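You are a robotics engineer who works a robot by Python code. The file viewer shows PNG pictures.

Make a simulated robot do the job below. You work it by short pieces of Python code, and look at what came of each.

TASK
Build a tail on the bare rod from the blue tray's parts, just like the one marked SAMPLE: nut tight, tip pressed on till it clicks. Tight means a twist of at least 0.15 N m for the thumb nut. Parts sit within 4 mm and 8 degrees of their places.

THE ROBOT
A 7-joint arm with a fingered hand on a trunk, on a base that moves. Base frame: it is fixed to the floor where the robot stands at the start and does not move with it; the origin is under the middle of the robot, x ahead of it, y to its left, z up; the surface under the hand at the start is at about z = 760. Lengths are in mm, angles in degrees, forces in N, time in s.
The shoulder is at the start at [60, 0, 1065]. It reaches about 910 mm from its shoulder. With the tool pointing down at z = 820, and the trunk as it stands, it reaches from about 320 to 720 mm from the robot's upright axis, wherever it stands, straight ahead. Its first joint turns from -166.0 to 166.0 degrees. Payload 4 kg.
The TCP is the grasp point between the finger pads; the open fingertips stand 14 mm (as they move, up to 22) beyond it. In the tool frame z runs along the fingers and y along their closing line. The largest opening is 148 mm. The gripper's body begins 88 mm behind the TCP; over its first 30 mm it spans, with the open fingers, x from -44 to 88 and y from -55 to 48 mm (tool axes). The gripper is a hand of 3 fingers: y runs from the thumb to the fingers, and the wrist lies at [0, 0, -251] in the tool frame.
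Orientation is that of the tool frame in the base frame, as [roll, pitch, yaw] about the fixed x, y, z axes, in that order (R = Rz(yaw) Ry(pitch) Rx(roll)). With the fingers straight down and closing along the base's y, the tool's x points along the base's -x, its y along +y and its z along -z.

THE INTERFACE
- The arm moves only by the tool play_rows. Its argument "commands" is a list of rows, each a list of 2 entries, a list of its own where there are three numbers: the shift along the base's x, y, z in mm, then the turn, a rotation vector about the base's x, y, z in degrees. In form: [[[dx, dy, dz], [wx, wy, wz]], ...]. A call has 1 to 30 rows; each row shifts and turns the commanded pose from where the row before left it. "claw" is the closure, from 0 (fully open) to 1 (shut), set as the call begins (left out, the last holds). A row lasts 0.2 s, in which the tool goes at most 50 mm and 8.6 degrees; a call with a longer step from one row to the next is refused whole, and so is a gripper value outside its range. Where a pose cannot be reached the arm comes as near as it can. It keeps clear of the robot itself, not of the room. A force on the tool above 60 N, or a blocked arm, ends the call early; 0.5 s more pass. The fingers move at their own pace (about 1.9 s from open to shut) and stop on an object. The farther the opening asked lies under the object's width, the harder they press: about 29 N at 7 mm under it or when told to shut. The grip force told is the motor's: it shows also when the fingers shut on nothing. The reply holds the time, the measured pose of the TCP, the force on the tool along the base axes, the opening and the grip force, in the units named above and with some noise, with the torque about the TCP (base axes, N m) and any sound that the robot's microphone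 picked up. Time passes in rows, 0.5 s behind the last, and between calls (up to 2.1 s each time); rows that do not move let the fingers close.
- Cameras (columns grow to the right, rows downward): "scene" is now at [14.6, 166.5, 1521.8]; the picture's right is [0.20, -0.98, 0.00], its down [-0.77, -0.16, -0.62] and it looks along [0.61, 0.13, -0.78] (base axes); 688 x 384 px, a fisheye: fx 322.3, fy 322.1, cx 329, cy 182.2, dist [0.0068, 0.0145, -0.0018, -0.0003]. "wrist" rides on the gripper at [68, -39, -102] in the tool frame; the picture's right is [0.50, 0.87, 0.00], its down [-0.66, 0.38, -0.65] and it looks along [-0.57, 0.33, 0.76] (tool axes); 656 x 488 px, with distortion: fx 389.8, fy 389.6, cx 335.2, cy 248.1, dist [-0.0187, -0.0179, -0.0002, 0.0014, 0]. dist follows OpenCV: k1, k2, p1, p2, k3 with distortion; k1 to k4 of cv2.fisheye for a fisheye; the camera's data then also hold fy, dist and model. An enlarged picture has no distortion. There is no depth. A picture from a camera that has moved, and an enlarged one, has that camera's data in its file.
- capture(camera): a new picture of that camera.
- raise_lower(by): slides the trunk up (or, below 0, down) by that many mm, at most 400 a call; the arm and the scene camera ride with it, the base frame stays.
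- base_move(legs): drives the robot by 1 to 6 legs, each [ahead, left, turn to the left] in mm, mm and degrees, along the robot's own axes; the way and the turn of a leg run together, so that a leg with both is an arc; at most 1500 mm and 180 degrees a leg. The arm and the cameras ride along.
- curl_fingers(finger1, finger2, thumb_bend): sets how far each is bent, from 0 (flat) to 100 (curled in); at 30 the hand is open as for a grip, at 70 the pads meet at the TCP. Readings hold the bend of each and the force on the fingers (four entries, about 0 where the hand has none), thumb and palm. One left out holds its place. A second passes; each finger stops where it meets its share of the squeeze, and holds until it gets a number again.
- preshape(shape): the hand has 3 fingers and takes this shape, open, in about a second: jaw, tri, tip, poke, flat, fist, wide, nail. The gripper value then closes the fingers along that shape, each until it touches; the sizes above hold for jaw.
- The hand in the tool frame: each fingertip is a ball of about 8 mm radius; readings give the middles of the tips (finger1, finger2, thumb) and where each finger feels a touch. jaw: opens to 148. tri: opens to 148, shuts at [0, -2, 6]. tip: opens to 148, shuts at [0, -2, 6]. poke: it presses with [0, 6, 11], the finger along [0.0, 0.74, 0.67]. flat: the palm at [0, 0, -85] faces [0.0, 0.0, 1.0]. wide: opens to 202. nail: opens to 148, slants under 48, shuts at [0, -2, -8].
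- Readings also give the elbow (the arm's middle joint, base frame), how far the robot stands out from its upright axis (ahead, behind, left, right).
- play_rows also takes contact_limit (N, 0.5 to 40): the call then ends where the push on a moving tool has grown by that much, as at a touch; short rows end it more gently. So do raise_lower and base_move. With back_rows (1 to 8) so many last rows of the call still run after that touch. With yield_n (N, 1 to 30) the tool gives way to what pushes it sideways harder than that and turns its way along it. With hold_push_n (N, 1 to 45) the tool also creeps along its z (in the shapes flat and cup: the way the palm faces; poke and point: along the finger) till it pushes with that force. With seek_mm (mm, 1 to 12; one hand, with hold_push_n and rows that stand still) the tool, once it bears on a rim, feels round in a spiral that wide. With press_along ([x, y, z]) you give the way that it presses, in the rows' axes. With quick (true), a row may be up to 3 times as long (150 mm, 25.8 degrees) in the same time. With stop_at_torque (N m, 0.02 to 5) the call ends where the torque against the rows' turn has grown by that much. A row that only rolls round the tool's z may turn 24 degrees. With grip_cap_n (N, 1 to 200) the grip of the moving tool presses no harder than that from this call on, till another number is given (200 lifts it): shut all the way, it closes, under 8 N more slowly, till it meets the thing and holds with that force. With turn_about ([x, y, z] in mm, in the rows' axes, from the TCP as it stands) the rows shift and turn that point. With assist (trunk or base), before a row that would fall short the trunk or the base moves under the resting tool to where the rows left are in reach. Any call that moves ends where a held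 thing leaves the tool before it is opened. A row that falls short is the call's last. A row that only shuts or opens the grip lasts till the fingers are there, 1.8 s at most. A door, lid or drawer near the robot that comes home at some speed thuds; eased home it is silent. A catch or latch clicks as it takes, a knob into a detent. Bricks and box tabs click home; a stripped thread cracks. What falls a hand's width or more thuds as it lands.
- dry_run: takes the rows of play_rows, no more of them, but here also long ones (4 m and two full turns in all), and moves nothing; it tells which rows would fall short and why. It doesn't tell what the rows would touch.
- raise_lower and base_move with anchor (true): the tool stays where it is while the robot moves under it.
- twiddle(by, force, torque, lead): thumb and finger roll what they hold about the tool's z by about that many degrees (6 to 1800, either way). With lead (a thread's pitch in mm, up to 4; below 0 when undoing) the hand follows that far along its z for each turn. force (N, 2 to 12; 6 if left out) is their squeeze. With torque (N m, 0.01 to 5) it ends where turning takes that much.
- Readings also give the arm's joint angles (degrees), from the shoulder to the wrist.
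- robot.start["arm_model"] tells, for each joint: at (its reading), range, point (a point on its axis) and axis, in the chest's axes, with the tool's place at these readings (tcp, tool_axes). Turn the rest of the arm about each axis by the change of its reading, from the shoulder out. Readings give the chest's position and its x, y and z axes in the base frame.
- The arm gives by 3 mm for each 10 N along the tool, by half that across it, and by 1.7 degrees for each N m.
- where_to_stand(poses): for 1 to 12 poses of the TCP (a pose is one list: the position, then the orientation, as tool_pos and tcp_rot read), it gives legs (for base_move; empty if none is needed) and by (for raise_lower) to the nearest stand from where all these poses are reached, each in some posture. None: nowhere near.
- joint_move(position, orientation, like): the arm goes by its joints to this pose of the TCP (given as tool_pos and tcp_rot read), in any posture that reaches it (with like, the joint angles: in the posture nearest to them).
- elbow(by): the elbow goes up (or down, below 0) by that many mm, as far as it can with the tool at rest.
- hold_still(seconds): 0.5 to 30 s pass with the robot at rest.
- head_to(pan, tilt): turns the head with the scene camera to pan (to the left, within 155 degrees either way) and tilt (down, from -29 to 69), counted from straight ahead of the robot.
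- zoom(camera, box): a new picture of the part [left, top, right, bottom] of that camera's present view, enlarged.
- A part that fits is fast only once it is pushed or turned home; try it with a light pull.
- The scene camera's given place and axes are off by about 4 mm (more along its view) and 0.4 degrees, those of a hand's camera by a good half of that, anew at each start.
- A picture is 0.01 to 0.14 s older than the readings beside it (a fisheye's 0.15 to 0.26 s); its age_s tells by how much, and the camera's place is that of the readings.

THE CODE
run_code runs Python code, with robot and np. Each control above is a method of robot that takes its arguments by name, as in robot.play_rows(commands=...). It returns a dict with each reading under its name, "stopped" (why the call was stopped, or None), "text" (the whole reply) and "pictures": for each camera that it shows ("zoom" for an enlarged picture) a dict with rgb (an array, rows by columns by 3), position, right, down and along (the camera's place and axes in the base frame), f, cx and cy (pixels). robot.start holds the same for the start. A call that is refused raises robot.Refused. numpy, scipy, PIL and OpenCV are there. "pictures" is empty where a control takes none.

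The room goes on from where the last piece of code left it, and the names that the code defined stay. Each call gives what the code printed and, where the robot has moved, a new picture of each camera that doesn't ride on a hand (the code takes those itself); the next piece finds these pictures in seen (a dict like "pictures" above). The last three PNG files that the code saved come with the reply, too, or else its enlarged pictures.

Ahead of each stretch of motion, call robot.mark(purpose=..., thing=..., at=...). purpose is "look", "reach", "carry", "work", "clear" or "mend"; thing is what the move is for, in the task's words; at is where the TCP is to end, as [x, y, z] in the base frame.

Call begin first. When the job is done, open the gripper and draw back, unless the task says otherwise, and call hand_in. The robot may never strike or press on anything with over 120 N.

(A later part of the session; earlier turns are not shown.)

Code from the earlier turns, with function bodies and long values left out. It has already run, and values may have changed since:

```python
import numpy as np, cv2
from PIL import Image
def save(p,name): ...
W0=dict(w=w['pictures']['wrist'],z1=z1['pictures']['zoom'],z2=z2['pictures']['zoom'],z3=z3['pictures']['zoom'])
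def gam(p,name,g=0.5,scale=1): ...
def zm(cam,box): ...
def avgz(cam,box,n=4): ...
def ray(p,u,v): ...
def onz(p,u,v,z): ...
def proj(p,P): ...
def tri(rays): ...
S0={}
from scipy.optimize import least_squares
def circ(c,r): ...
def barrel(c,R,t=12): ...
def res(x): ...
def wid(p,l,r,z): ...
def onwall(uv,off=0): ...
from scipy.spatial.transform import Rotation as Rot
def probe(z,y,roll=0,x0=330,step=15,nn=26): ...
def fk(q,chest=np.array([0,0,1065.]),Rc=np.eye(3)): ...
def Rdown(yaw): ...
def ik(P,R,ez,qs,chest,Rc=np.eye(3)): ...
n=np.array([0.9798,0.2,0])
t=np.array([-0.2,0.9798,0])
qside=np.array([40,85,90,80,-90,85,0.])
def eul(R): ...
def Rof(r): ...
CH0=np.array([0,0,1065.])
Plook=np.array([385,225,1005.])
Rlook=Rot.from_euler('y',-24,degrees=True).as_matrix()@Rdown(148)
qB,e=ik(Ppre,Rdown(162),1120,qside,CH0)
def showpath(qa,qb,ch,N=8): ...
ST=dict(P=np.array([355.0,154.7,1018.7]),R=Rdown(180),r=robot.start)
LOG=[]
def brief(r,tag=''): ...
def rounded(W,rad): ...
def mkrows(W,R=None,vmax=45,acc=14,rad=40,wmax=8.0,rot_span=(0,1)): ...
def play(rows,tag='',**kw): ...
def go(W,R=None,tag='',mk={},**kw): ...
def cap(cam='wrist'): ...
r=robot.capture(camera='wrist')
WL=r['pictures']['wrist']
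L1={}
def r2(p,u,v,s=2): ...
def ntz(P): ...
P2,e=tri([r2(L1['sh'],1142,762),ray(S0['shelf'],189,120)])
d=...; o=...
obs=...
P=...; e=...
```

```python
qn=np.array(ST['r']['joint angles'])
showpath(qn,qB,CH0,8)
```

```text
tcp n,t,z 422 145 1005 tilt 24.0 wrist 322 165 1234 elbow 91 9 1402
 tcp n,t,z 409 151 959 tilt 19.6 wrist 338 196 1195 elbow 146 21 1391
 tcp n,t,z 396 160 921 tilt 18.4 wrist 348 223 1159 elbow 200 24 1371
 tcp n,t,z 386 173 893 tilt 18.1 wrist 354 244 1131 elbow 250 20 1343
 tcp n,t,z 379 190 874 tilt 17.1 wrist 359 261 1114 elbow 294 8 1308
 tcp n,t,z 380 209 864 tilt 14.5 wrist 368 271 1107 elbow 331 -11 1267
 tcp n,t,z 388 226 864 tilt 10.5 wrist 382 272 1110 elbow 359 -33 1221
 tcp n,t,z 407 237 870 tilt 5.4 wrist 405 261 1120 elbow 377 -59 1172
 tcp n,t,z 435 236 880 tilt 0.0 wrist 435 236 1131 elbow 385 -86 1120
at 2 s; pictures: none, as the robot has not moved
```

```python
Ppre=np.array([468-112,280+30,850.])
qB,e=ik(Ppre,Rdown(162),1060,qside,CH0); print(qB.round(),e)
showpath(qn,qB,CH0,8)
def jm(P,R,q,tag=''):
    r=robot.joint_move(position=list(map(float,P)),orientation=eul(R),like=list(map(float,q)))
    ST['P']=np.array(P,float); ST['R']=R; brief(r,tag); print('  q',r['joint angles']); return r
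robot.mark(purpose='reach',thing='black ring',at=Ppre.tolist())
r=jm(Ppre,Rdown(162),qB,'pre'); print(r['text'])
WB=cap(); gam(WB,'z1.png',0.7,1.5)
```

```text
[  8.  92.  97. 112. -89.  97.  32.] 1.1456756965344539e-07
 tcp n,t,z 422 145 1005 tilt 24.0 wrist 322 165 1234 elbow 91 9 1402
 tcp n,t,z 402 145 948 tilt 19.3 wrist 337 197 1184 elbow 154 22 1388
 tcp n,t,z 383 149 904 tilt 19.5 wrist 344 223 1140 elbow 214 26 1364
 tcp n,t,z 367 160 871 tilt 20.5 wrist 345 245 1106 elbow 269 20 1329
 tcp n,t,z 356 176 849 tilt 19.9 wrist 344 261 1085 elbow 315 6 1286
 tcp n,t,z 353 198 837 tilt 16.9 wrist 348 271 1077 elbow 352 -14 1235
 tcp n,t,z 361 219 835 tilt 12.1 wrist 359 271 1080 elbow 376 -38 1180
 tcp n,t,z 380 233 841 tilt 6.1 wrist 380 260 1090 elbow 389 -64 1121
 tcp n,t,z 411 233 850 tilt 0.0 wrist 411 233 1101 elbow 388 -90 1060
pre t 5.1 pos [356.7, 309.4, 850.3] cmd [356.0, 310.0, 850.0] rot [179.9, 0.1, 162.0] F [0.2, 0.0, -0.4] gap 147.9 grip 0.1 elb n,t,z 385 -91 1087 chest z 1057.3   
  q [8.4, 85.9, 93.8, 111.8, -84.8, 92.0, 31.7]
t: 5.1
tool_pos: [356.7, 309.4, 850.3]
tcp_rot: [179.9, 0.1, 162.0]
ft_force: [0.2, 0.0, -0.4]
wrist_torque: [0.01, 0.02, -0.01]
finger_gap: 147.9
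gripper_force: 0.1
shape: jaw
bend: [30.0, 30.0, 30.0]
finger forces: [0.0, 0.0, 0.0, 0.0, 0.0, 0.0]
fingertips: [[71.8, 41.0, 6.0], [-70.9, 41.3, 5.9], [-0.3, -82.3, 5.4]]
joint angles: [8.4, 85.9, 93.8, 111.8, -84.8, 92.0, 31.7]
elbow: [395.6, -12.6, 1086.7]
trunk travel left (down, up): [-500.0, 90.0]
robot x, y, heading: [2.5, 0.4, -0.2]
stands out: [460.0, 285.0, 383.0, 261.0]
chest position: [-0.8, -1.0, 1057.3]
chest axes: [[1.0, 0.0, 0.0], [0.0, 1.0, -0.0001], [0.0, 0.0001, 1.0]]
head pan, tilt: [11.7, 51.7]
at 5 s; pictures: scene, z1.png
```

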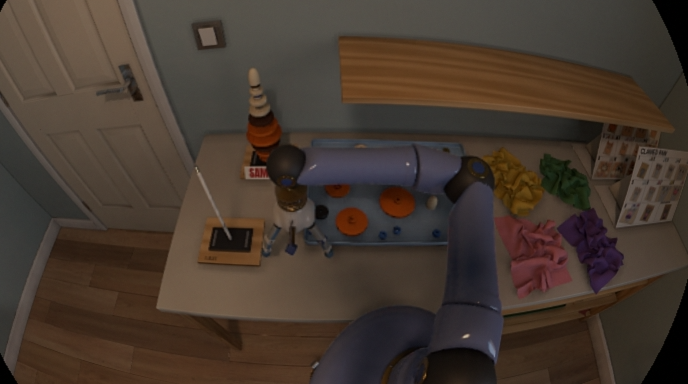

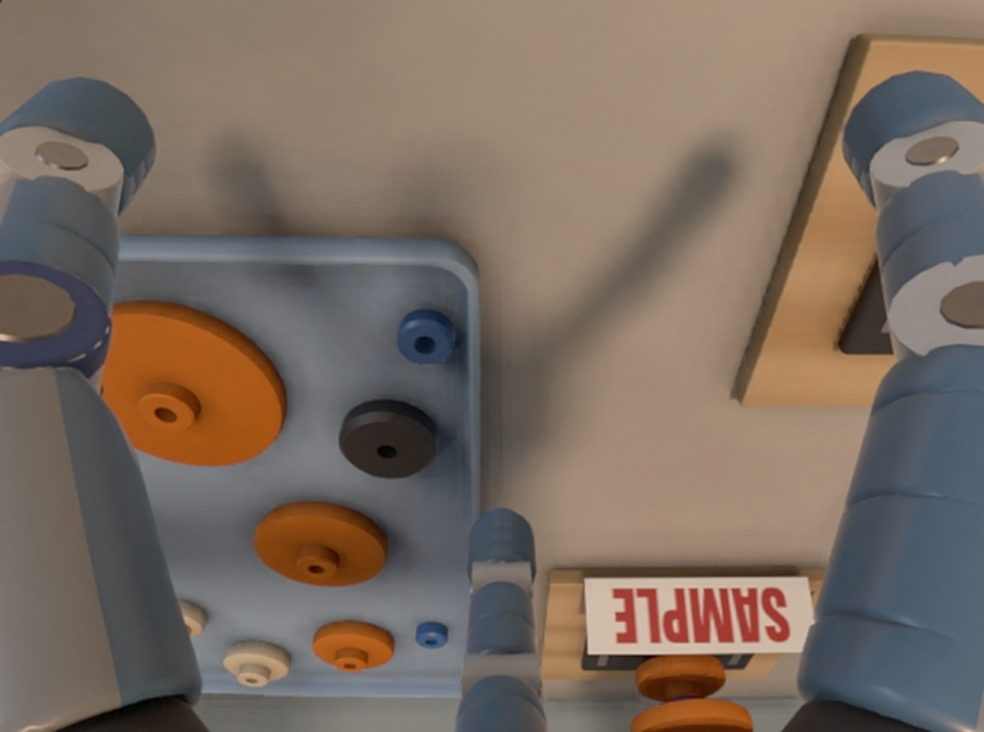

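```python
L2={}
L2['a']=avgz('wrist',[150,180,330,330],3); gam(L2['a'],'z1.png',0.6,2)
L2['b']=avgz('wrist',[130,320,330,470],3); 
L2['c']=avgz('wrist',[70,190,210,320],3)
cards=zm('scene',[580,115,688,235]); gam(cards,'z2.png',0.6,1.3)
S1={'rod':avgz('scene',[180,160,270,270],2),'tr':avgz('scene',[325,175,460,250],2)}
robot.mark(purpose='reach',thing='black ring',at=[468,280,850])
r=robot.base_move(legs=[[112,-30,0]]); ST['P']=np.array(r['tool_pos'],float); brief(r,'base'); print(r['text'])
WC=cap(); gam(WC,'z3.png',0.7,1.5)
```

```text
base t 6.7 pos [466.7, 279.4, 851.2] cmd [466.7, 279.4, 851.2] rot [-180.0, 0.1, 162.0] F [-0.6, 0.0, -0.1] gap 147.9 grip 0.1 elb n,t,z 488 -144 1083 chest z 1060.0   
t: 6.7
tool_pos: [466.7, 279.4, 851.2]
tcp_rot: [-180.0, 0.1, 162.0]
ft_force: [-0.6, 0.0, -0.1]
wrist_torque: [0.0, -0.01, 0.0]
finger_gap: 147.9
gripper_force: 0.1
shape: jaw
bend: [30.0, 30.0, 30.0]
finger forces: [0.0, 0.1, 0.0, 0.1, 0.0, 0.0]
fingertips: [[71.8, 41.0, 6.0], [-70.9, 41.3, 5.9], [-0.3, -82.3, 5.4]]
joint angles: [8.3, 85.8, 93.7, 111.7, -84.7, 91.9, 31.6]
elbow: [506.6, -43.3, 1082.9]
trunk travel left (down, up): [-495.0, 95.0]
robot x, y, heading: [110.6, -28.6, -0.2]
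stands out: [459.0, 327.0, 383.0, 293.0]
chest position: [111.5, -30.1, 1060.0]
chest axes: [[1.0, 0.0001, 0.0004], [-0.0001, 1.0, -0.0001], [-0.0004, 0.0001, 1.0]]
head pan, tilt: [11.7, 51.7]
at 7 s; pictures: scene, z1.png, z2.png, z3.png
```

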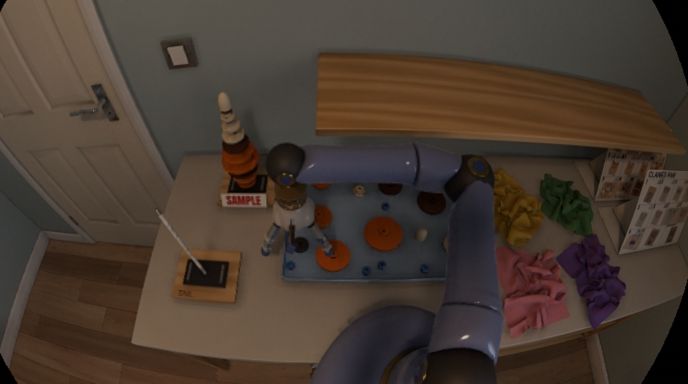

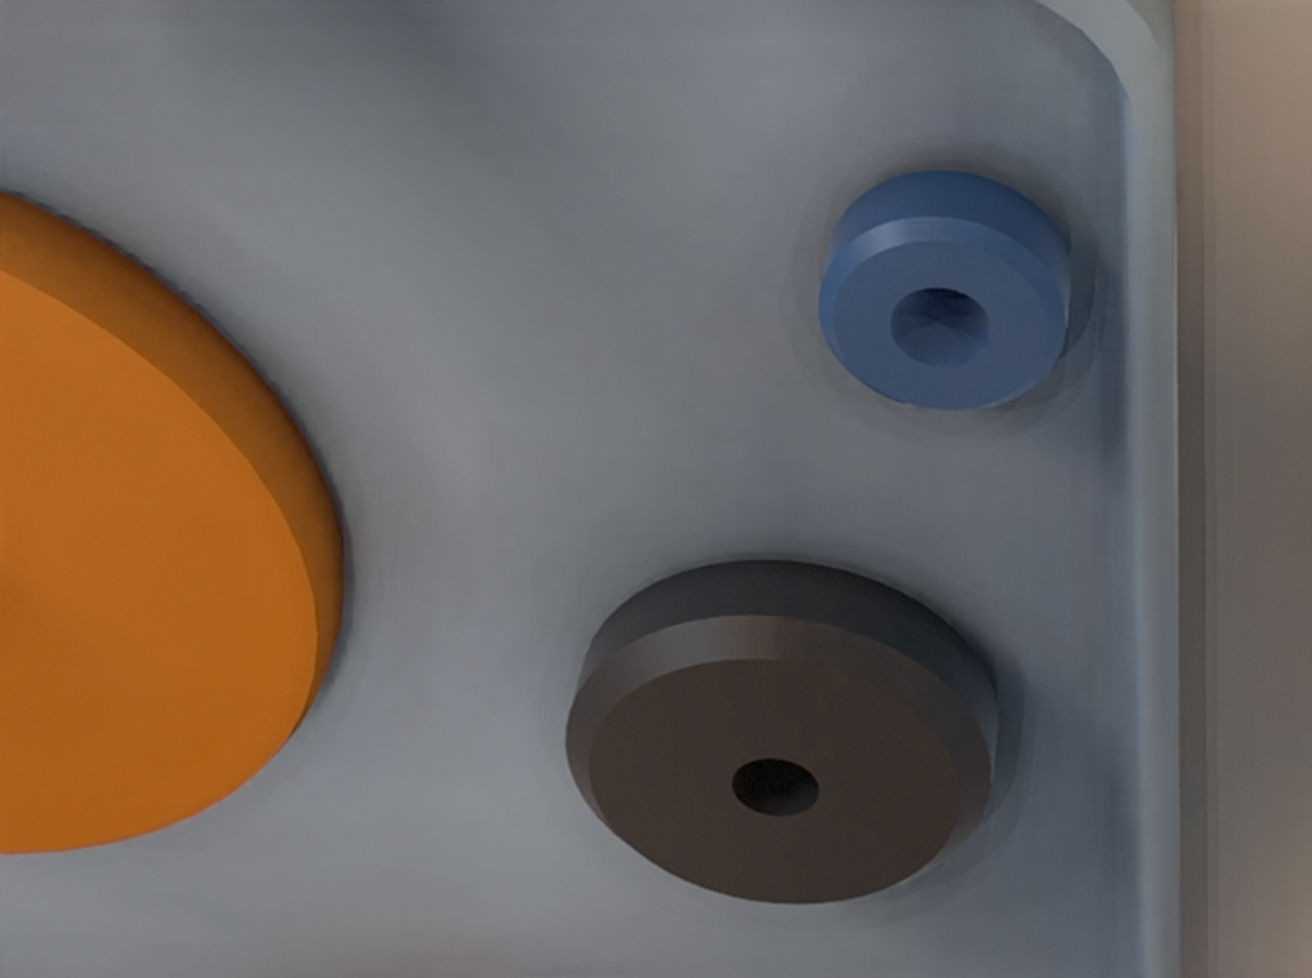

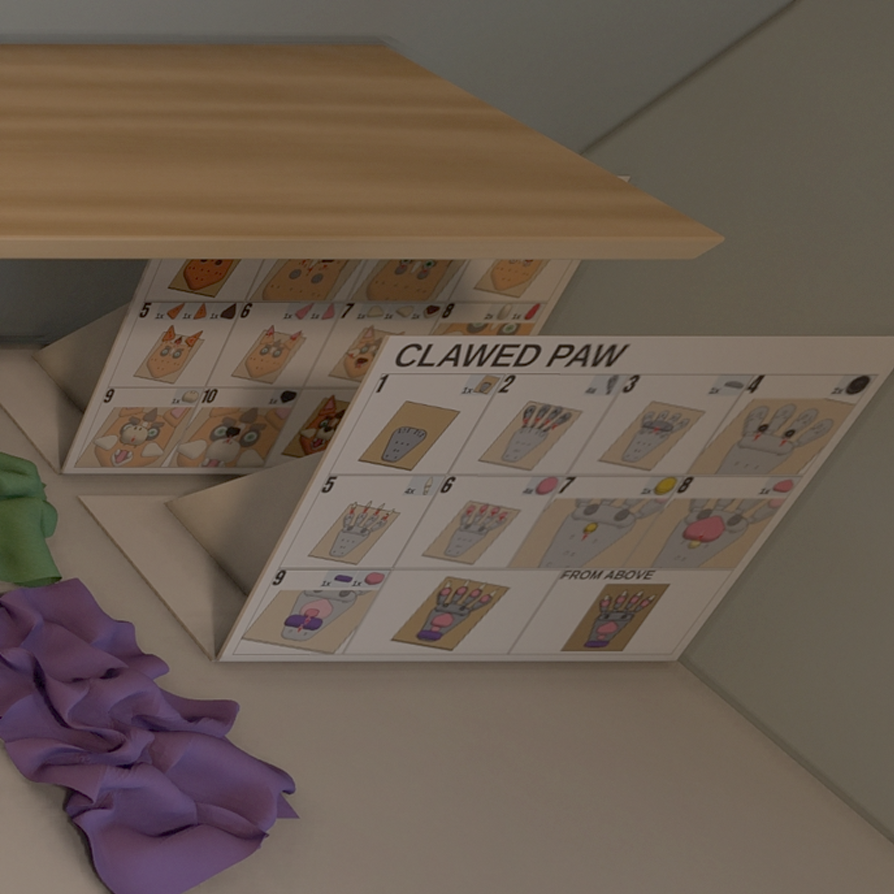

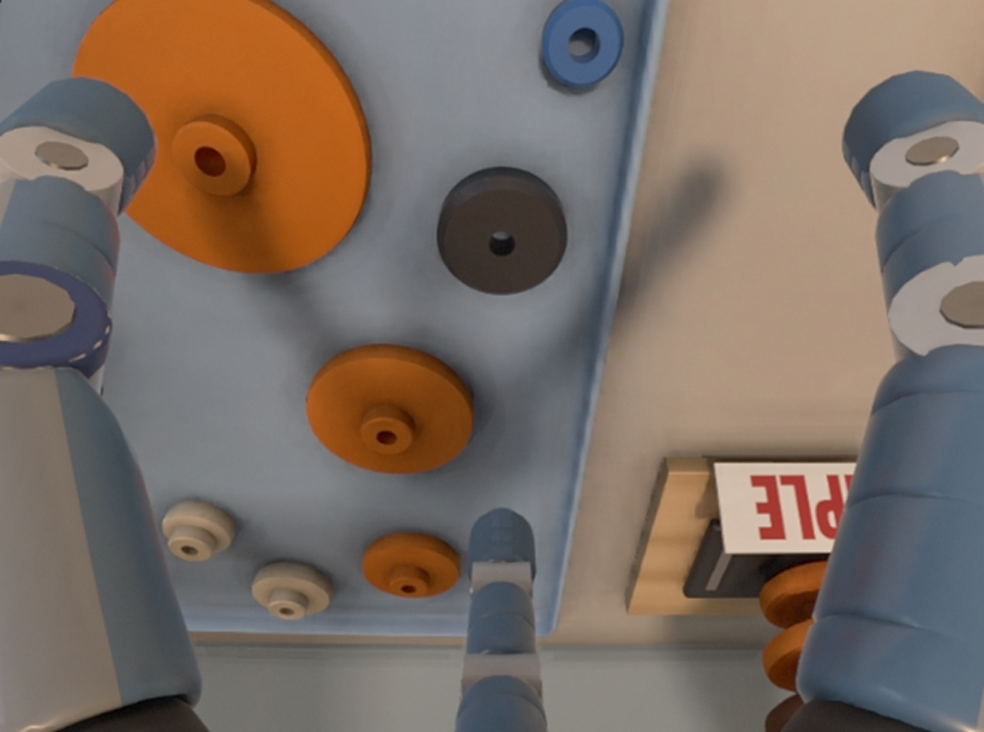

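```python
rs=[robot.capture(camera='wrist') for _ in range(6)]
print(rs[0].keys())
for r in rs: p=r['pictures']['wrist']; print(p['position'],p['along'],r.get('tool_pos'))
rs=[robot.capture(camera='scene') for _ in range(3)]
for r in rs: p=r['pictures']['scene']; print(p['position'],p['along'])
for nm,p,Pc,Rc_ in [('0',W0['w'],[355.0,154.7,1018.7],Rdown(180)),('L',WL,Plook,Rlook),('B',WB,Ppre,Rdown(162)),('C',WC,[466.7,279.4,851.2],Rdown(162))]:
    print(nm,(Rc_.T@(p['position']-np.array(Pc))).round(1),(Rc_.T@p['along']).round(4),(Rc_.T@p['right']).round(4))
```

```text
dict_keys(['stopped', 'text', 'taken', 'pictures'])
[391.4 263.6 951.3] [ 0.6389  0.1362 -0.7572] None
[391.4 263.6 951.3] [ 0.6389  0.1362 -0.7572] None
[391.4 263.6 951.3] [ 0.6389  0.1362 -0.7572] None
[391.4 263.6 951.3] [ 0.6389  0.1362 -0.7572] None
[391.4 263.6 951.3] [ 0.6389  0.1362 -0.7572] None
[391.4 263.6 951.3] [ 0.6389  0.1362 -0.7572] None
[ 125.5  136.4 1516.5] [ 0.6072  0.1254 -0.7846]
[ 125.5  136.4 1516.5] [ 0.6072  0.1254 -0.7846]
[ 125.5  136.4 1516.5] [ 0.6072  0.1254 -0.7846]
0 [  68.1  -39.9 -100.2] [-0.5668  0.3265  0.7564] [4.998e-01 8.662e-01 5.000e-04]
L [ 68.8 -38.8 -99.8] [-0.5667  0.3256  0.7568] [ 4.979e-01  8.673e-01 -3.000e-04]
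B [  66.5  -39.4 -101.9] [-0.5665  0.3249  0.7573] [0.4988 0.8667 0.0014]
C [  66.7  -38.3 -100.1] [-0.5655  0.327   0.7572] [ 5.001e-01  8.660e-01 -3.000e-04]
at 7 s; pictures: none, as the robot has not moved
```

```python
from scipy.ndimage import map_coordinates, gaussian_filter
def rect(p,C,half=14,res=0.1):
    g=np.arange(-half,half+res/2,res); X,Y=np.meshgrid(g,g)
    q=proj(p,np.stack([C[0]+X.ravel(),C[1]+Y.ravel(),np.full(X.size,C[2])],1)).astype(np.float32)
    return cv2.remap(np.asarray(p['rgb'],np.float32),q[:,0].reshape(X.shape),q[:,1].reshape(X.shape),cv2.INTER_CUBIC,borderMode=cv2.BORDER_REPLICATE)
def findcirc(p,C,r=4.5,srch=6,res=0.1,win=0.9,free_r=True):
    half=r+srch+2; im=rect(p,C,half,res); im=np.log(np.clip(im,0,None)+12); im=gaussian_filter(im,(2,2,0))
    gy,gx=np.gradient(im,axis=(0,1)); c0=half/res
    a=np.linspace(0,2*np.pi,72,endpoint=False); ca,sa=np.cos(a),np.sin(a)
    offs=np.arange(-srch,srch+.01,0.2)/res; OX,OY=np.meshgrid(offs,offs); sc_=np.zeros(OX.shape)
    for c_,s_ in zip(ca,sa):
        xi=np.round(c0+OX+r/res*c_).astype(int); yi=np.round(c0+OY+r/res*s_).astype(int)
        sc_+=np.sqrt(np.linalg.norm(gx[yi,xi]*c_+gy[yi,xi]*s_,axis=-1))
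    i=np.unravel_index(sc_.argmax(),sc_.shape); cx_,cy_,rr=OX[i]*res,OY[i]*res,r
    for it in range(3):
        E=[]
        for c_,s_ in zip(ca,sa):
            d=np.arange(rr-win,rr+win,0.03); xs=c0+(cx_+d*c_)/res; ys=c0+(cy_+d*s_)/res
            g=np.linalg.norm([map_coordinates(gx[...,k]*c_+gy[...,k]*s_,[ys,xs],order=1) for k in range(3)],axis=0) if False else np.linalg.norm([map_coordinates(gx[...,k],[ys,xs],order=1)*c_+map_coordinates(gy[...,k],[ys,xs],order=1)*s_ for k in range(3)],axis=0)
            j=g.argmax(); E.append((cx_+d[j]*c_,cy_+d[j]*s_))
        E=np.array(E)
        s=least_squares(lambda x:np.r_[np.hypot(E[:,0]-x[0],E[:,1]-x[1])-x[2],(0 if free_r else 30)*(x[2]-r)],[cx_,cy_,rr],loss='cauchy',f_scale=0.1)
        cx_,cy_,rr=s.x
    return np.array([C[0]+cx_,C[1]+cy_,C[2]]),rr,float(np.median(np.abs(s.fun)))
def zoomat(cam,full,P,hw=40,nn=2):
    u,v=proj(full,P)[0]; H,W_=full['rgb'].shape[:2]; hh=hw*H/W_ if cam=='wrist' else hw
    u=np.clip(u,hw,W_-hw); v=np.clip(v,hh,H-hh)
    return avgz(cam,[float(u-hw),float(v-hh),float(u+hw),float(v+hh)],nn)
def inside(p,P,m=15):
    u,v=proj(p,P)[0]; H,W_=p['rgb'].shape[:2]; return m<u<W_-m and m<v<H-m
PP={'black':[487.5,286,773],'oM':[582.5,256,781],'oS':[705,278,781],'sp_b':[679,330,771],'cM':[746,209,781],'cS':[687,160,781],'oL':[471,194,781],'oXL':[561.6,75,781],'sp_h':[651,78,771],'bM':[731,72,781],'bL':[694,-54,781],'sp_a':[425,296,771],'sp_c':[449,108,771],'sp_d':[471,71,771],'nut':[803,-75,771]}
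PP={k:np.array(v,float) for k,v in PP.items()}
L3={k:zoomat('wrist',WC,PP[k],55) for k in ('black','oM','oS','cM','cS','oL','sp_a')}
OBS=[]
def addobs(view,p,k):
    if not inside(p,PP[k]): return
    P,rr,q=findcirc(p,PP[k]); OBS.append((view,k,p,P)); print(view,k,P.round(2),round(rr,2),round(q,3))
for k in ('black','oM','oS','cM','sp_b','sp_a','oL'): addobs('0',W0['z2'],k)
for k in ('cS','oXL','sp_h','bM','sp_c','sp_d'): addobs('0',W0['z3'],k)
for k in ('black','oM','oS','cM','sp_b','oL','cS','bM'): addobs('L',L1['near'],k)
for k in ('oXL','sp_h','bL'): addobs('L',L1['far'],k)
for k in ('black','sp_a'): addobs('B',L2['a'],k)
for k in ('oM','oS','cM','sp_b'): addobs('B',L2['b'],k)
addobs('B',L2['c'],'oL')
for k in L3: addobs('C',L3[k],k)
```

```text
0 black [484.51 283.94 773.  ] 4.35 0.036
0 oM [578.82 254.43 781.  ] 4.38 0.058
0 oS [701.41 276.51 781.  ] 4.37 0.088
0 cM [743.67 208.19 781.  ] 4.25 0.058
0 sp_b [675.4  327.99 771.  ] 4.2 0.032
0 sp_a [421.84 293.39 771.  ] 4.36 0.029
0 oL [471.43 193.98 781.  ] 4.41 0.032
0 cS [687.7 160.  781. ] 4.27 0.068
0 oXL [561.35  75.29 781.  ] 4.34 0.036
0 sp_h [651.2   78.44 771.  ] 4.21 0.032
0 bM [729.84  71.73 781.  ] 4.32 0.066
0 sp_c [446.03 104.55 771.  ] 4.4 0.03
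0 sp_d [468.44  68.07 771.  ] 4.35 0.034
L black [484.53 283.55 773.  ] 4.42 0.025
L oM [578.78 254.06 781.  ] 4.4 0.032
L oS [700.9  276.06 781.  ] 4.33 0.062
L cM [743.44 207.87 781.  ] 4.2 0.056
L sp_b [674.76 327.44 771.  ] 4.21 0.031
L oL [471.72 193.79 781.  ] 4.43 0.03
L cS [687.75 159.8  781.  ] 4.26 0.056
L bM [730.37  71.46 781.  ] 4.23 0.059
L oXL [561.86  75.1  781.  ] 4.4 0.029
L sp_h [651.68  78.31 771.  ] 4.3 0.031
L bL [695.19 -56.65 781.  ] 4.36 0.032
B black [489.88 282.51 773.  ] 4.57 0.028
B sp_a [425.96 292.11 771.  ] 4.54 0.032
B oM [586.37 252.39 781.  ] 4.51 0.033
B oS [710.55 275.   781.  ] 4.52 0.03
B cM [748.74 212.29 781.  ] 5.37 0.475
B sp_b [683.2  327.43 771.  ] 4.42 0.031
B oL [477.3  190.43 781.  ] 4.59 0.007
C black [485.82 283.38 773.  ] 4.57 0.025
C oM [581.59 253.32 781.  ] 4.57 0.028
C oS [705.93 275.59 781.  ] 4.57 0.026
C cM [748.75 206.16 781.  ] 4.55 0.029
C cS [691.86 157.4  781.  ] 4.55 0.029
C oL [472.59 192.14 781.  ] 4.57 0.001
C sp_a [422.37 293.   771.  ] 4.57 0.029
at 7 s; pictures: 170_zoom.png, 171_zoom.png, 172_zoom.png
```

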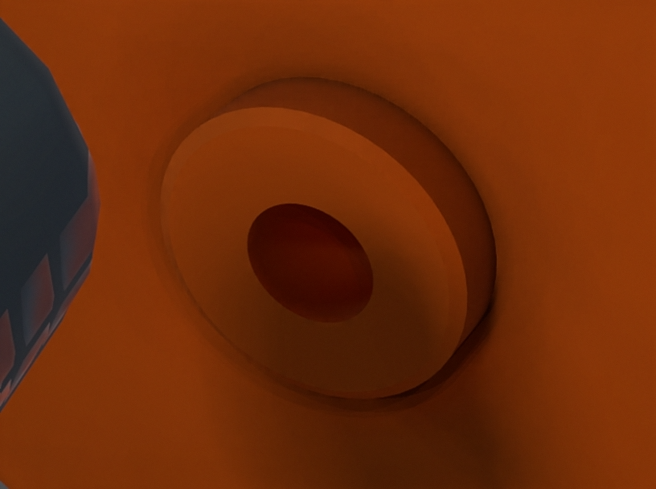

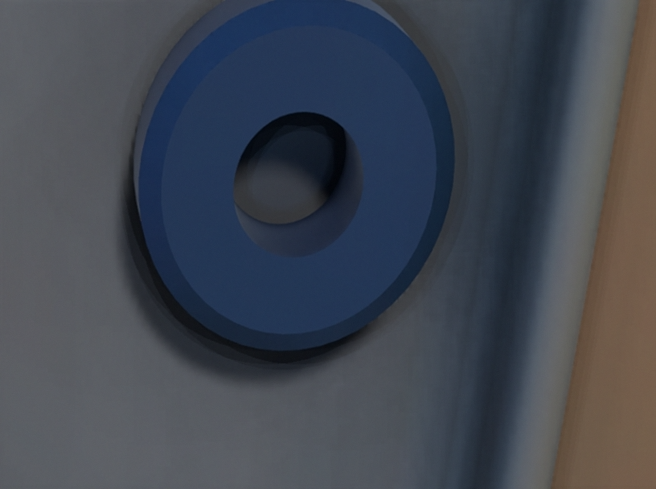

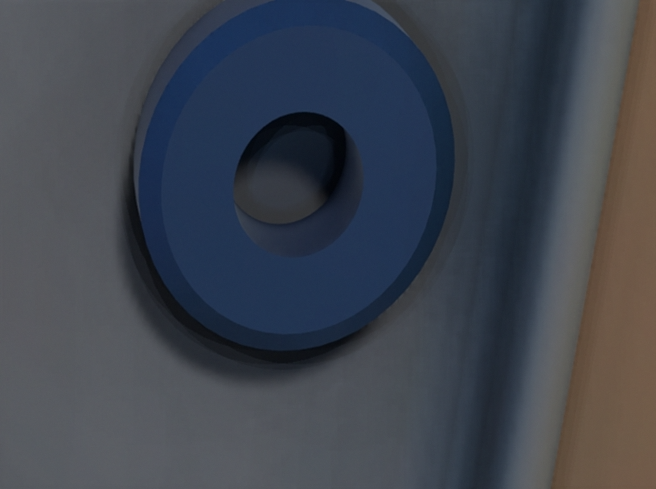

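```python
OBS=[o for o in OBS if not(o[0]=='B' and o[1]=='cM')]
def camR(p): 
    M=np.stack([p['right'],p['down'],p['along']],1); U,_,V=np.linalg.svd(M); return U@V
def cls(k): return 'sp' if k.startswith('sp') else (k if k in('black','nut') else 'disc')
def corr(p,cal):
    R=camR(p); R2=R@Rot.from_rotvec(cal[3:6],degrees=True).as_matrix()
    q=dict(p); q['position']=np.array(p['position'])+R@cal[:3]; q['right'],q['down'],q['along']=R2[:,0],R2[:,1],R2[:,2]; return q
def bundle(OBS,sv=0.0,show=True):
    ks=sorted({o[1] for o in OBS}); cs=sorted({cls(k) for k in ks}); vs=sorted({o[0] for o in OBS})
    dirs=[]
    for v,k,p,P in OBS:
        d=camR(p).T@(P-p['position']); dirs.append(d/np.linalg.norm(d))
    def unpack(x):
        return x[:6],dict(zip(cs,x[6:6+len(cs)])),dict(zip(ks,x[6+len(cs):6+len(cs)+2*len(ks)].reshape(-1,2))),dict(zip(vs,x[6+len(cs)+2*len(ks):].reshape(-1,3)))
    def f(x):
        cal,Z,XY,V=unpack(x); dR=Rot.from_rotvec(cal[3:],degrees=True).as_matrix(); r=[]
        for (v,k,p,P),d in zip(OBS,dirs):
            R=camR(p); o=p['position']+R@cal[:3]+V[v]*sv; Q=(R@dR).T@(np.r_[XY[k],Z[cls(k)]]-o)
            e=(Q-d*(Q@d)); r+=list(e/(0.05+np.linalg.norm(Q)*3e-4))
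        return np.r_[r,cal[:3]/1.6,cal[3:]/0.2,np.concatenate(list(V.values()))]
    x0=np.r_[np.zeros(6),[{'sp':768,'black':770,'disc':778,'nut':768}[c] for c in cs],np.concatenate([PP[k][:2] for k in ks]),np.zeros(3*len(vs))]
    s=least_squares(f,x0); cal,Z,XY,V=unpack(s.x)
    sd=np.sqrt(np.diag(np.linalg.inv(s.jac.T@s.jac)))
    if show:
        print('cal',cal.round(2),'sd',sd[:6].round(2),{k:round(v,2) for k,v in Z.items()},'rms',np.sqrt(np.mean(s.fun[:3*len(OBS)]**2)*1.5).round(2)); print({k:(v*sv).round(2).tolist() for k,v in V.items()})
    return cal,Z,XY
cal,Z,XY=bundle(OBS,0.0)
cal,Z,XY=bundle(OBS,0.5)
for k in XY: print(k,XY[k].round(1))
```

```text
cal [-5.97 -2.11  5.8  -0.02  0.05  0.16] sd [0.63 0.51 0.5  0.04 0.03 0.03] {'black': np.float64(773.2), 'disc': np.float64(780.88), 'sp': np.float64(770.92)} rms 0.87
{'0': [0.0, 0.0, 0.0], 'B': [0.0, 0.0, 0.0], 'C': [0.0, 0.0, 0.0], 'L': [0.0, 0.0, 0.0]}
cal [-0.7   0.69  2.54 -0.05 -0.2   0.21] sd [1.2  1.11 1.04 0.05 0.09 0.09] {'black': np.float64(776.32), 'disc': np.float64(784.65), 'sp': np.float64(774.11)} rms 0.45
{'0': [0.34, 0.35, 0.16], 'B': [-0.39, 0.16, -0.66], 'C': [-0.23, -0.44, 0.14], 'L': [0.27, -0.08, 0.36]}
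bL [691.1 -55. ]
bM [726.6  71. ]
black [485.7 281.7]
cM [740.8 205.4]
cS [685.3 158.3]
oL [472.1 193. ]
oM [578.4 252. ]
oS [699.4 273.2]
oXL [560.3  75.4]
sp_a [423.9 291.4]
sp_b [674.7 324.4]
sp_c [446.9 104.8]
sp_d [468.9  68.7]
sp_h [649.8  77.9]
at 7 s; pictures: none, as the robot has not moved
```

```python
CAL=cal.copy()
def rectnt(p,n0,n1,t0,t1,z,res=0.25):
    N_,T_=np.meshgrid(np.arange(n1,n0,-res),np.arange(t1,t0,-res),indexing='ij')
    P=N_.reshape(-1,1)*n+T_.reshape(-1,1)*t+np.array([0,0,z]); q=proj(p,P).astype(np.float32)
    im=cv2.remap(np.asarray(p['rgb'],np.float32),q[:,0].reshape(N_.shape),q[:,1].reshape(N_.shape),cv2.INTER_CUBIC)
    im=((np.clip(im,0,255)/255)**0.65*255).astype(np.uint8).copy()
    for a_ in range(int(np.ceil(n0/20))*20,int(n1),20):
        y=int((n1-a_)/res); cv2.line(im,(0,y),(12,y),(255,255,0),1); cv2.putText(im,str(a_),(14,y+4),0,0.4,(255,255,0),1)
    for a_ in range(int(np.ceil(t0/20))*20,int(t1),20):
        x_=int((t1-a_)/res); cv2.line(im,(x_,0),(x_,12),(255,255,0),1); cv2.putText(im,str(a_),(x_-12,24),0,0.4,(255,255,0),1)
    return im
A=rectnt(corr(WB,CAL),420,600,110,250,776,0.2); B=rectnt(corr(WC,CAL),420,600,110,250,776,0.2)
Image.fromarray(np.hstack([A,B])).save('z1.png')
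Image.fromarray(rectnt(corr(W0['w'],CAL),420,840,-200,250,776,0.45)).save('z2.png')
Image.fromarray(rectnt(corr(WL,CAL),420,840,-300,250,776,0.5)).save('z3.png')
for k in XY: print(k,ntz(np.r_[XY[k],0]))
```

```text
bL [ 666.1 -192.1    0. ]
bM [726.2 -75.7   0. ]
black [532.2 178.9   0. ]
cM [766.9  53.1   0. ]
cS [703.1  18.    0. ]
oL [501.2  94.6   0. ]
oM [617.1 131.3   0. ]
oS [739.9 127.8   0. ]
oXL [564.  -38.1   0. ]
sp_a [473.7 200.7   0. ]
sp_b [726.  182.9   0. ]
sp_c [458.8  13.3   0. ]
sp_d [473.1 -26.5   0. ]
sp_h [652.2 -53.6   0. ]
at 7 s; pictures: z1.png, z2.png, z3.png
```

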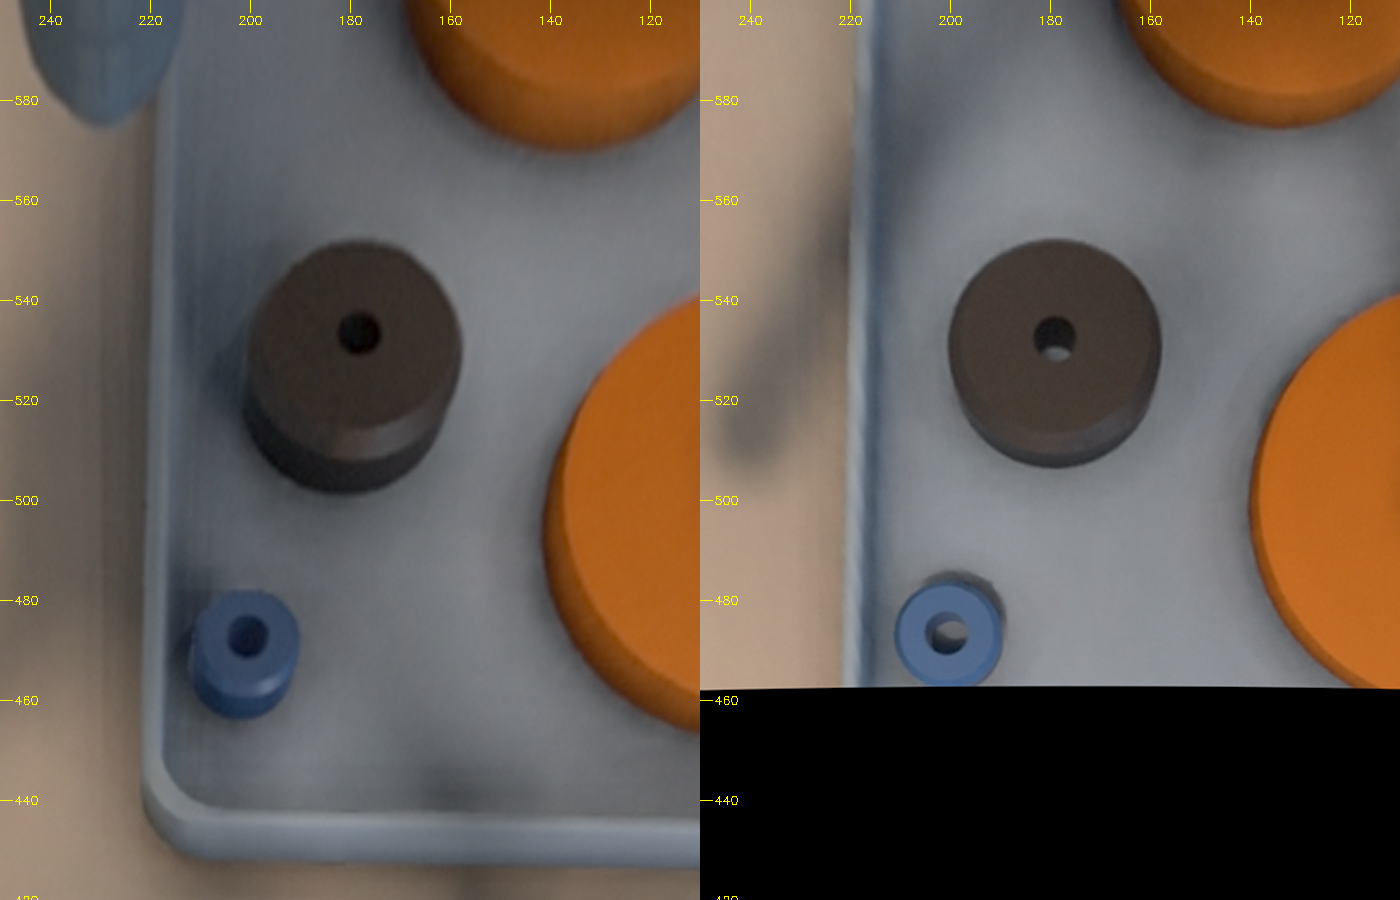

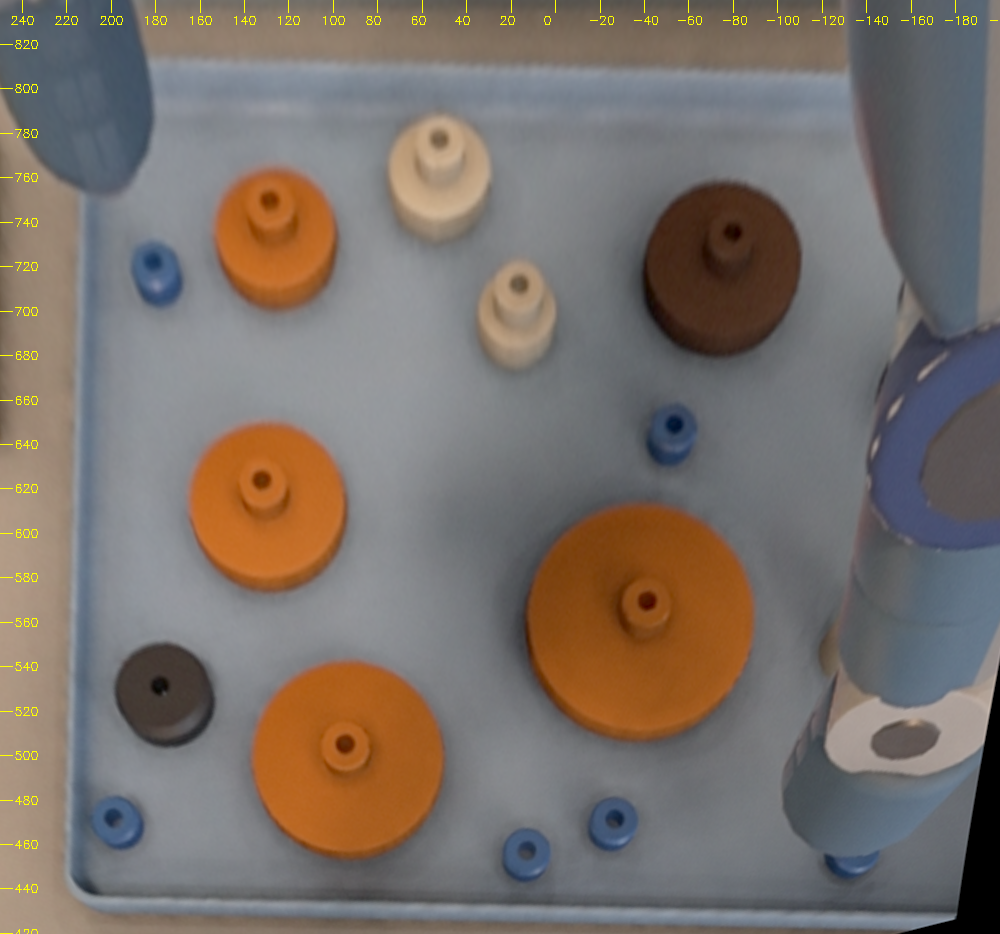

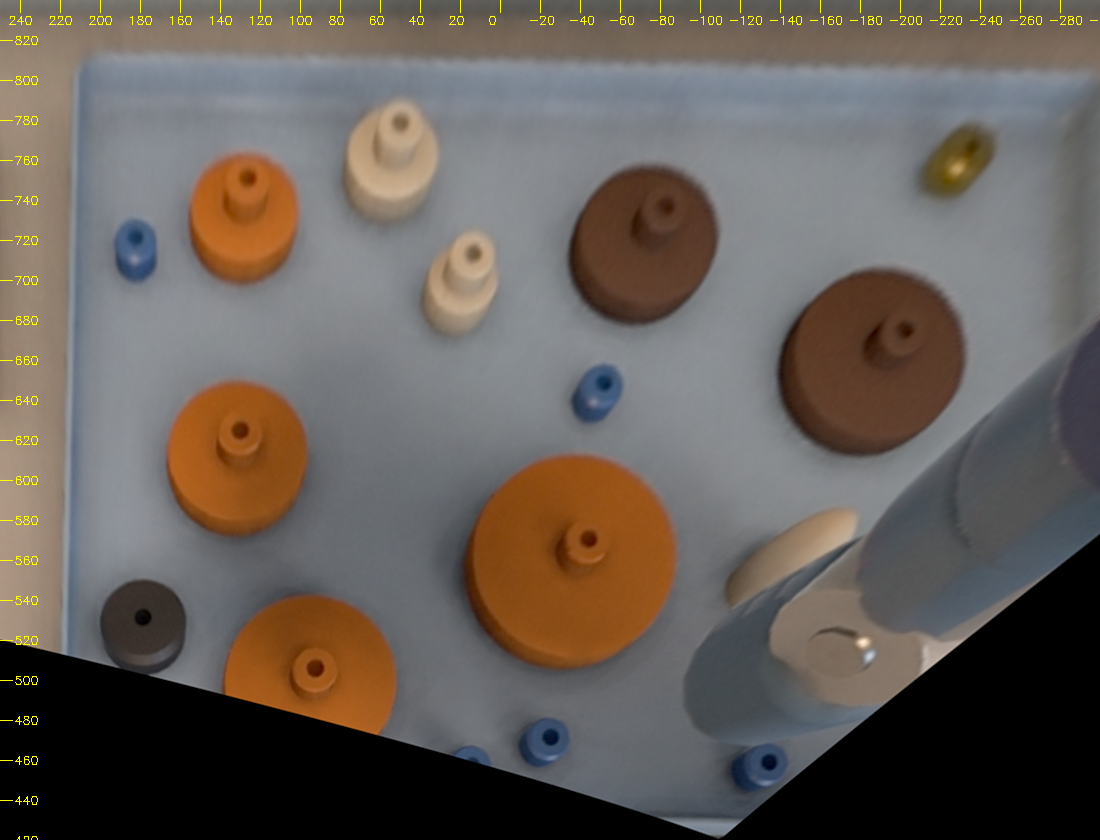

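```python
ZT={'disc':784.6,'sp':774.3,'black':776.3,'nut':774.0}
for k in XY: PP[k]=np.r_[XY[k],ZT[cls(k)]]
SO=[]
def sobs(p,k,uv):
    P,rr,q=findcirc(p,onz(p,*uv,PP[k][2] if k in PP else ZT[cls(k)]),srch=2); return proj(p,P)[0]
for k,uv in dict(black=(208,474),oS=(314,121.5),oM=(312,313),sp_a=(156,592),sp_b=(206,156),cM=(457,83),sp_c=(596,623)).items(): SO.append((k,S0['tl'],sobs(S0['tl'],k,uv)))
for k,uv in dict(bL=(359,243),bM=(131,160),sp_d=(100,562)).items(): SO.append((k,S0['tr'],sobs(S0['tr'],k,uv)))
def fS(c): return np.r_[np.concatenate([(proj(corr(p,c),PP[k])[0]-uv)/1.5 for k,p,uv in SO]),c[:3]/3,c[3:]/0.3]
s=least_squares(fS,np.zeros(6)); SCAL=s.x; print(SCAL.round(2),np.abs(s.fun[:-6]).max()*1.5)
pc=corr(S0['tr'],SCAL)
for k,uv in dict(cL=(495,463),sp_e=(334,586),sp_f=(508,578),sp_g=(535,310)).items():
    PP[k]=onz(pc,*sobs(S0['tr'],k,uv),ZT[cls(k)]); print(k,PP[k].round(1),ntz(PP[k]))
PP['nut']=onz(corr(L1['far'],CAL),493/2,833/2,774); print('nut',PP['nut'],ntz(PP['nut']),onz(pc,387,120,774))
PP['tip']=onz(pc,294,434,766); print(ntz(PP['tip']))
for uv in [(530,190),(660,560),(200,640),(600,642)]: print('rim',ntz(onz(pc,*uv,777)))
S2=robot.capture(camera='scene')['pictures']['scene']
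S1['rod2']=avgz('scene',[145,200,240,300],3); gam(S1['rod2'],'z1.png',0.6,1.5)
gam(S1['rod'],'z2.png',0.6,1.5)
```

```text
[ 1.05  0.33  4.24 -0.06  0.25  0.07] 0.7726672614780341
cL [ 557.7 -118.4  784.6] [ 522.8 -227.6  784.6]
sp_e [478.4 -42.3 774.3] [ 460.3 -137.2  774.3]
sp_f [ 499.6 -124.2  774.3] [ 464.6 -221.6  774.3]
sp_g [ 670.4 -150.2  774.3] [ 626.9 -281.2  774.3]
nut [803.78858648 -79.83851565 774.        ] [ 771.6 -239.   774. ] [799.54180608 -76.91293012 774.        ]
[ 552.5 -138.8  766. ]
rim [ 710.5 -301.7  777. ]
rim [ 472.5 -295.9  777. ]
rim [430.  -67.1 777. ]
rim [ 429.  -253.5  777. ]
at 7 s; pictures: z1.png, z2.png
```

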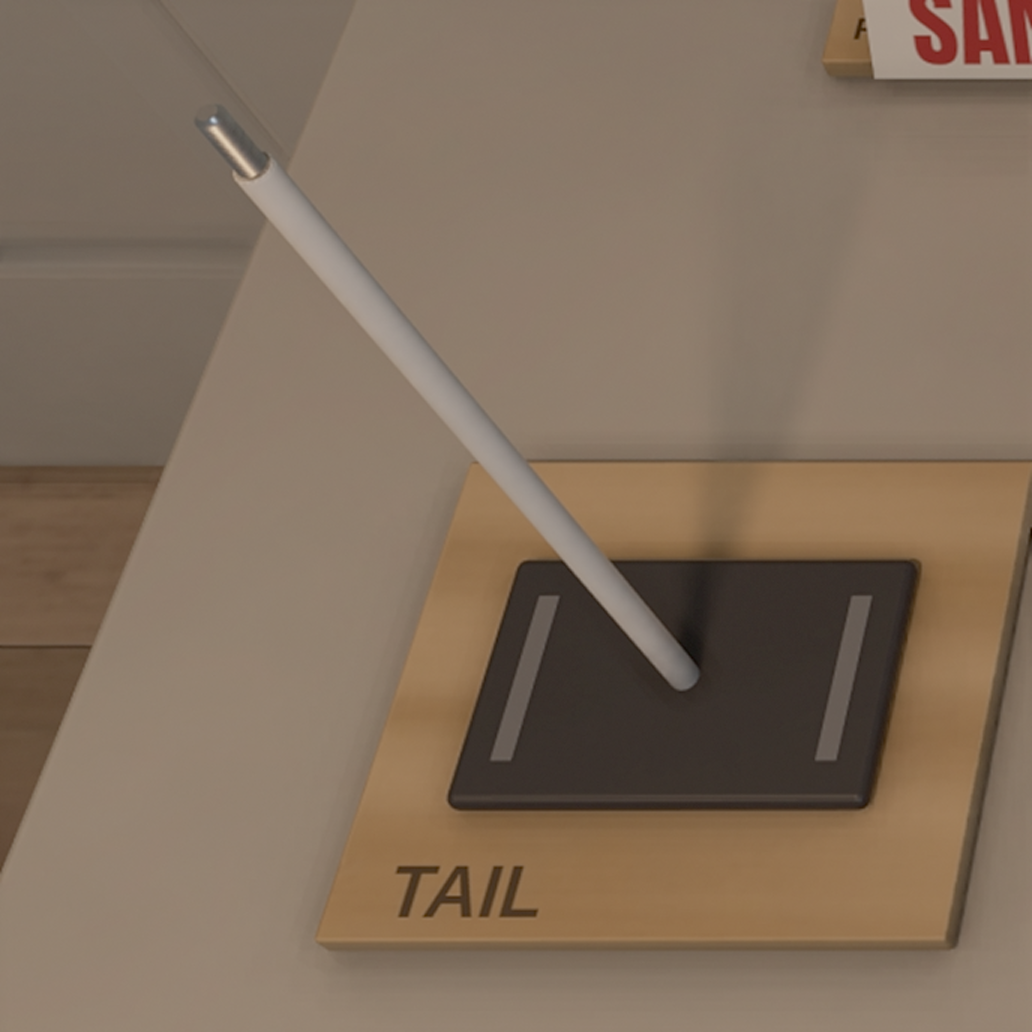

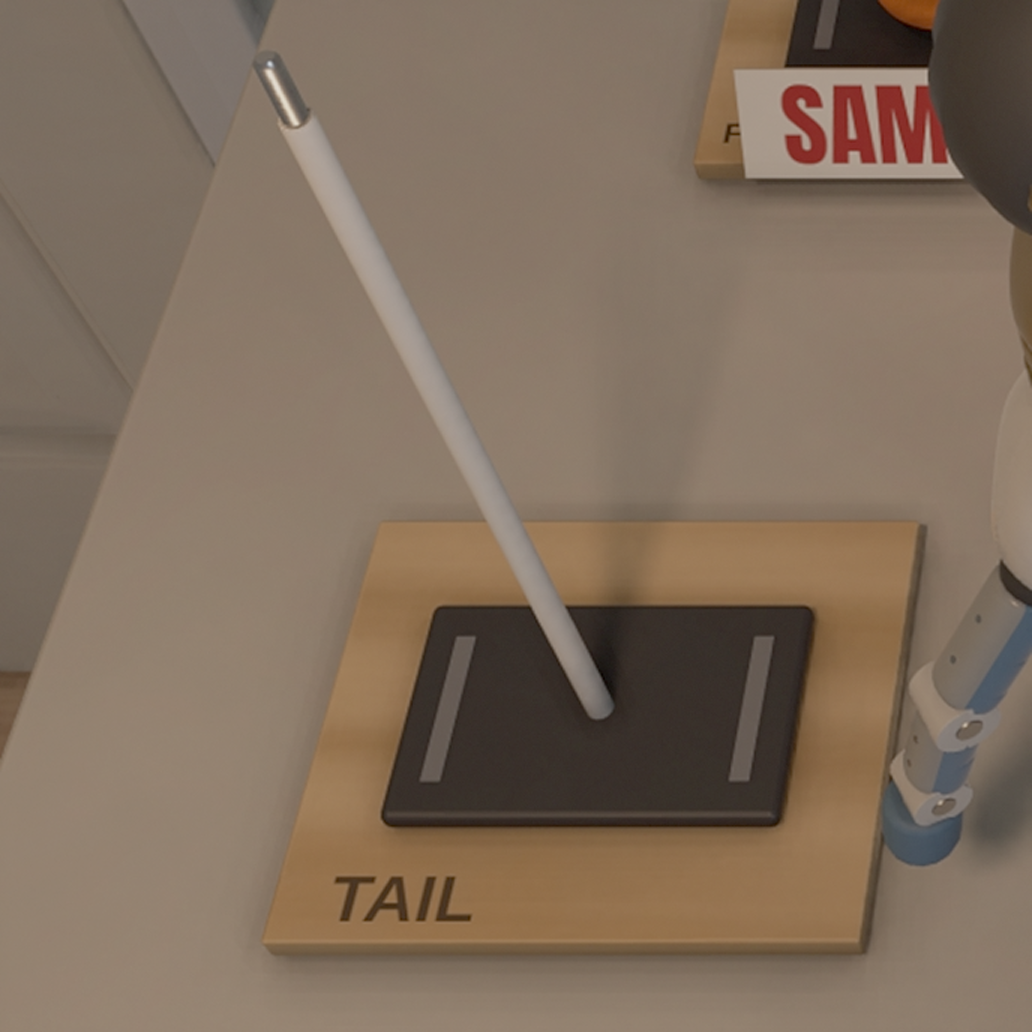

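```python
a_=corr(S1['rod'],SCAL); b_=corr(S1['rod2'],SCAL)
for nm,ua,ub in [('top',(266,61),(207,115)),('shoulder',(295,118),(252,167)),('foot',(600,707),(683,676)),('plate corner',(421,781),(491,761))]:
    P,e=tri([r2(a_,*ua,1.5),r2(b_,*ub,1.5)]); print(nm,P.round(1),ntz(P),np.round(e,2))
DIA=dict(black=44,oS=56,oM=72,bL=88,oXL=104,oL=88,bM=72,cL=59,cM=47,cS=35,nut=25,tip=28)
for k in PP:
    if k.startswith('sp'): DIA[k]=22
def rimclear(P):
    a,b=P@n,P@t
    return min(216.5-(a-480)*0.016-b, a-(437-(200-b)*0.0165), (803-(200-b)*0.013)-a, b-(-294-(a-470)*0.02))
def fingers(C,yaw,rho): return [C+rho*np.array([np.cos(np.radians(yaw+d)),np.sin(np.radians(yaw+d)),0]) for d in(-150,-30,90)]
def clearance(k,yaw,left,extra=4,off=np.zeros(3)):
    rho=DIA[k]/2+8+extra; c=[]
    for f_ in fingers(PP[k]+off,yaw,rho):
        c.append(min([rimclear(f_)]+[np.linalg.norm((f_-PP[j])[:2])-DIA[j]/2 for j in left if j!=k])-8)
    return min(c)
ORDER=['black','oS','sp_b','oM','sp_c','bL','sp_d','oXL','sp_h','oL','sp_e','bM','sp_g','cL','sp_f','cM','sp_a','cS','nut','tip']
for i,k in enumerate(ORDER):
    print(k,ntz(PP[k])[:2],[(y,round(clearance(k,y,ORDER[i:]))) for y in range(120,240,10)])
```

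```text
top [ 347.1  496.4 1068.9] [ 439.4  416.9 1068.9] [1.43 1.43]
shoulder [ 347.5  496.8 1049.2] [ 439.8  417.3 1049.2] [1.2 1.2]
foot [347.6 497.2 776.1] [440.  417.6 776.1] [1.16 1.16]
plate corner [314.1 538.5 776.7] [415.5 464.8 776.7] [0.99 0.99]
black [532.2 178.9] [(120, -5), (130, -5), (140, -5), (150, -3), (160, -1), (170, 2), (180, 4), (190, 7), (200, 7), (210, 3), (220, 0), (230, -3)]
oS [739.9 127.8] [(120, 8), (130, 2), (140, -1), (150, -2), (160, 2), (170, 7), (180, 14), (190, 13), (200, 9), (210, 8), (220, 9), (230, 12)]
sp_b [726.  182.9] [(120, -1), (130, -1), (140, -1), (150, 0), (160, 2), (170, 4), (180, 7), (190, 10), (200, 7), (210, 4), (220, 2), (230, 0)]
oM [617.1 131.3] [(120, 22), (130, 23), (140, 27), (150, 30), (160, 33), (170, 38), (180, 44), (190, 45), (200, 38), (210, 31), (220, 26), (230, 23)]
sp_c [458.8  13.3] [(120, -5), (130, -3), (140, -1), (150, 2), (160, 5), (170, 2), (180, -1), (190, -3), (200, -5), (210, -6), (220, -6), (230, -6)]
bL [ 666.1 -192.1] [(120, 35), (130, 40), (140, 35), (150, 28), (160, 24), (170, 22), (180, 25), (190, 31), (200, 39), (210, 34), (220, 31), (230, 31)]
sp_d [473.1 -26.5] [(120, 10), (130, 11), (140, 10), (150, 9), (160, 9), (170, 10), (180, 12), (190, 12), (200, 10), (210, 9), (220, 9), (230, 9)]
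oXL [564.  -38.1] [(120, 29), (130, 19), (140, 11), (150, 7), (160, 9), (170, 16), (180, 16), (190, 16), (200, 21), (210, 29), (220, 39), (230, 41)]
sp_h [652.2 -53.6] [(120, 13), (130, 11), (140, 10), (150, 10), (160, 11), (170, 13), (180, 16), (190, 19), (200, 23), (210, 23), (220, 19), (230, 16)]
oL [501.2  94.6] [(120, 5), (130, 9), (140, 15), (150, 21), (160, 29), (170, 22), (180, 15), (190, 10), (200, 6), (210, 3), (220, 2), (230, 3)]
sp_e [ 460.3 -137.2] [(120, -1), (130, 1), (140, 3), (150, 6), (160, 9), (170, 6), (180, 3), (190, 1), (200, -1), (210, -2), (220, -2), (230, -2)]
bM [726.2 -75.7] [(120, 29), (130, 24), (140, 20), (150, 18), (160, 17), (170, 18), (180, 20), (190, 23), (200, 28), (210, 34), (220, 41), (230, 35)]
sp_g [ 626.9 -281.2] [(120, -7), (130, -4), (140, -7), (150, -10), (160, -12), (170, -14), (180, -15), (190, -15), (200, -15), (210, -14), (220, -12), (230, -10)]
cL [ 522.8 -227.6] [(120, 8), (130, 15), (140, 22), (150, 28), (160, 24), (170, 21), (180, 16), (190, 9), (200, 3), (210, -1), (220, -2), (230, 2)]
sp_f [ 464.6 -221.6] [(120, 5), (130, 7), (140, 9), (150, 12), (160, 15), (170, 12), (180, 9), (190, 7), (200, 5), (210, 4), (220, 4), (230, 4)]
cM [766.9  53.1] [(120, -1), (130, -4), (140, -7), (150, -9), (160, -9), (170, -9), (180, -7), (190, -5), (200, -1), (210, 3), (220, 8), (230, 4)]
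sp_a [473.7 200.7] [(120, -15), (130, -15), (140, -15), (150, -14), (160, -12), (170, -10), (180, -7), (190, -4), (200, -7), (210, -10), (220, -12), (230, -14)]
cS [703.1  18. ] [(120, 67), (130, 64), (140, 62), (150, 61), (160, 60), (170, 60), (180, 62), (190, 64), (200, 67), (210, 70), (220, 74), (230, 71)]
nut [ 771.6 -239. ] [(120, -1), (130, -3), (140, -5), (150, -6), (160, -7), (170, -6), (180, -5), (190, -4), (200, -1), (210, 2), (220, 5), (230, 2)]
tip [ 552.5 -138.8] [(120, 89), (130, 90), (140, 93), (150, 96), (160, 100), (170, 97), (180, 93), (190, 91), (200, 89), (210, 87), (220, 87), (230, 87)]
at 7 s; pictures: none, as the robot has not moved
```

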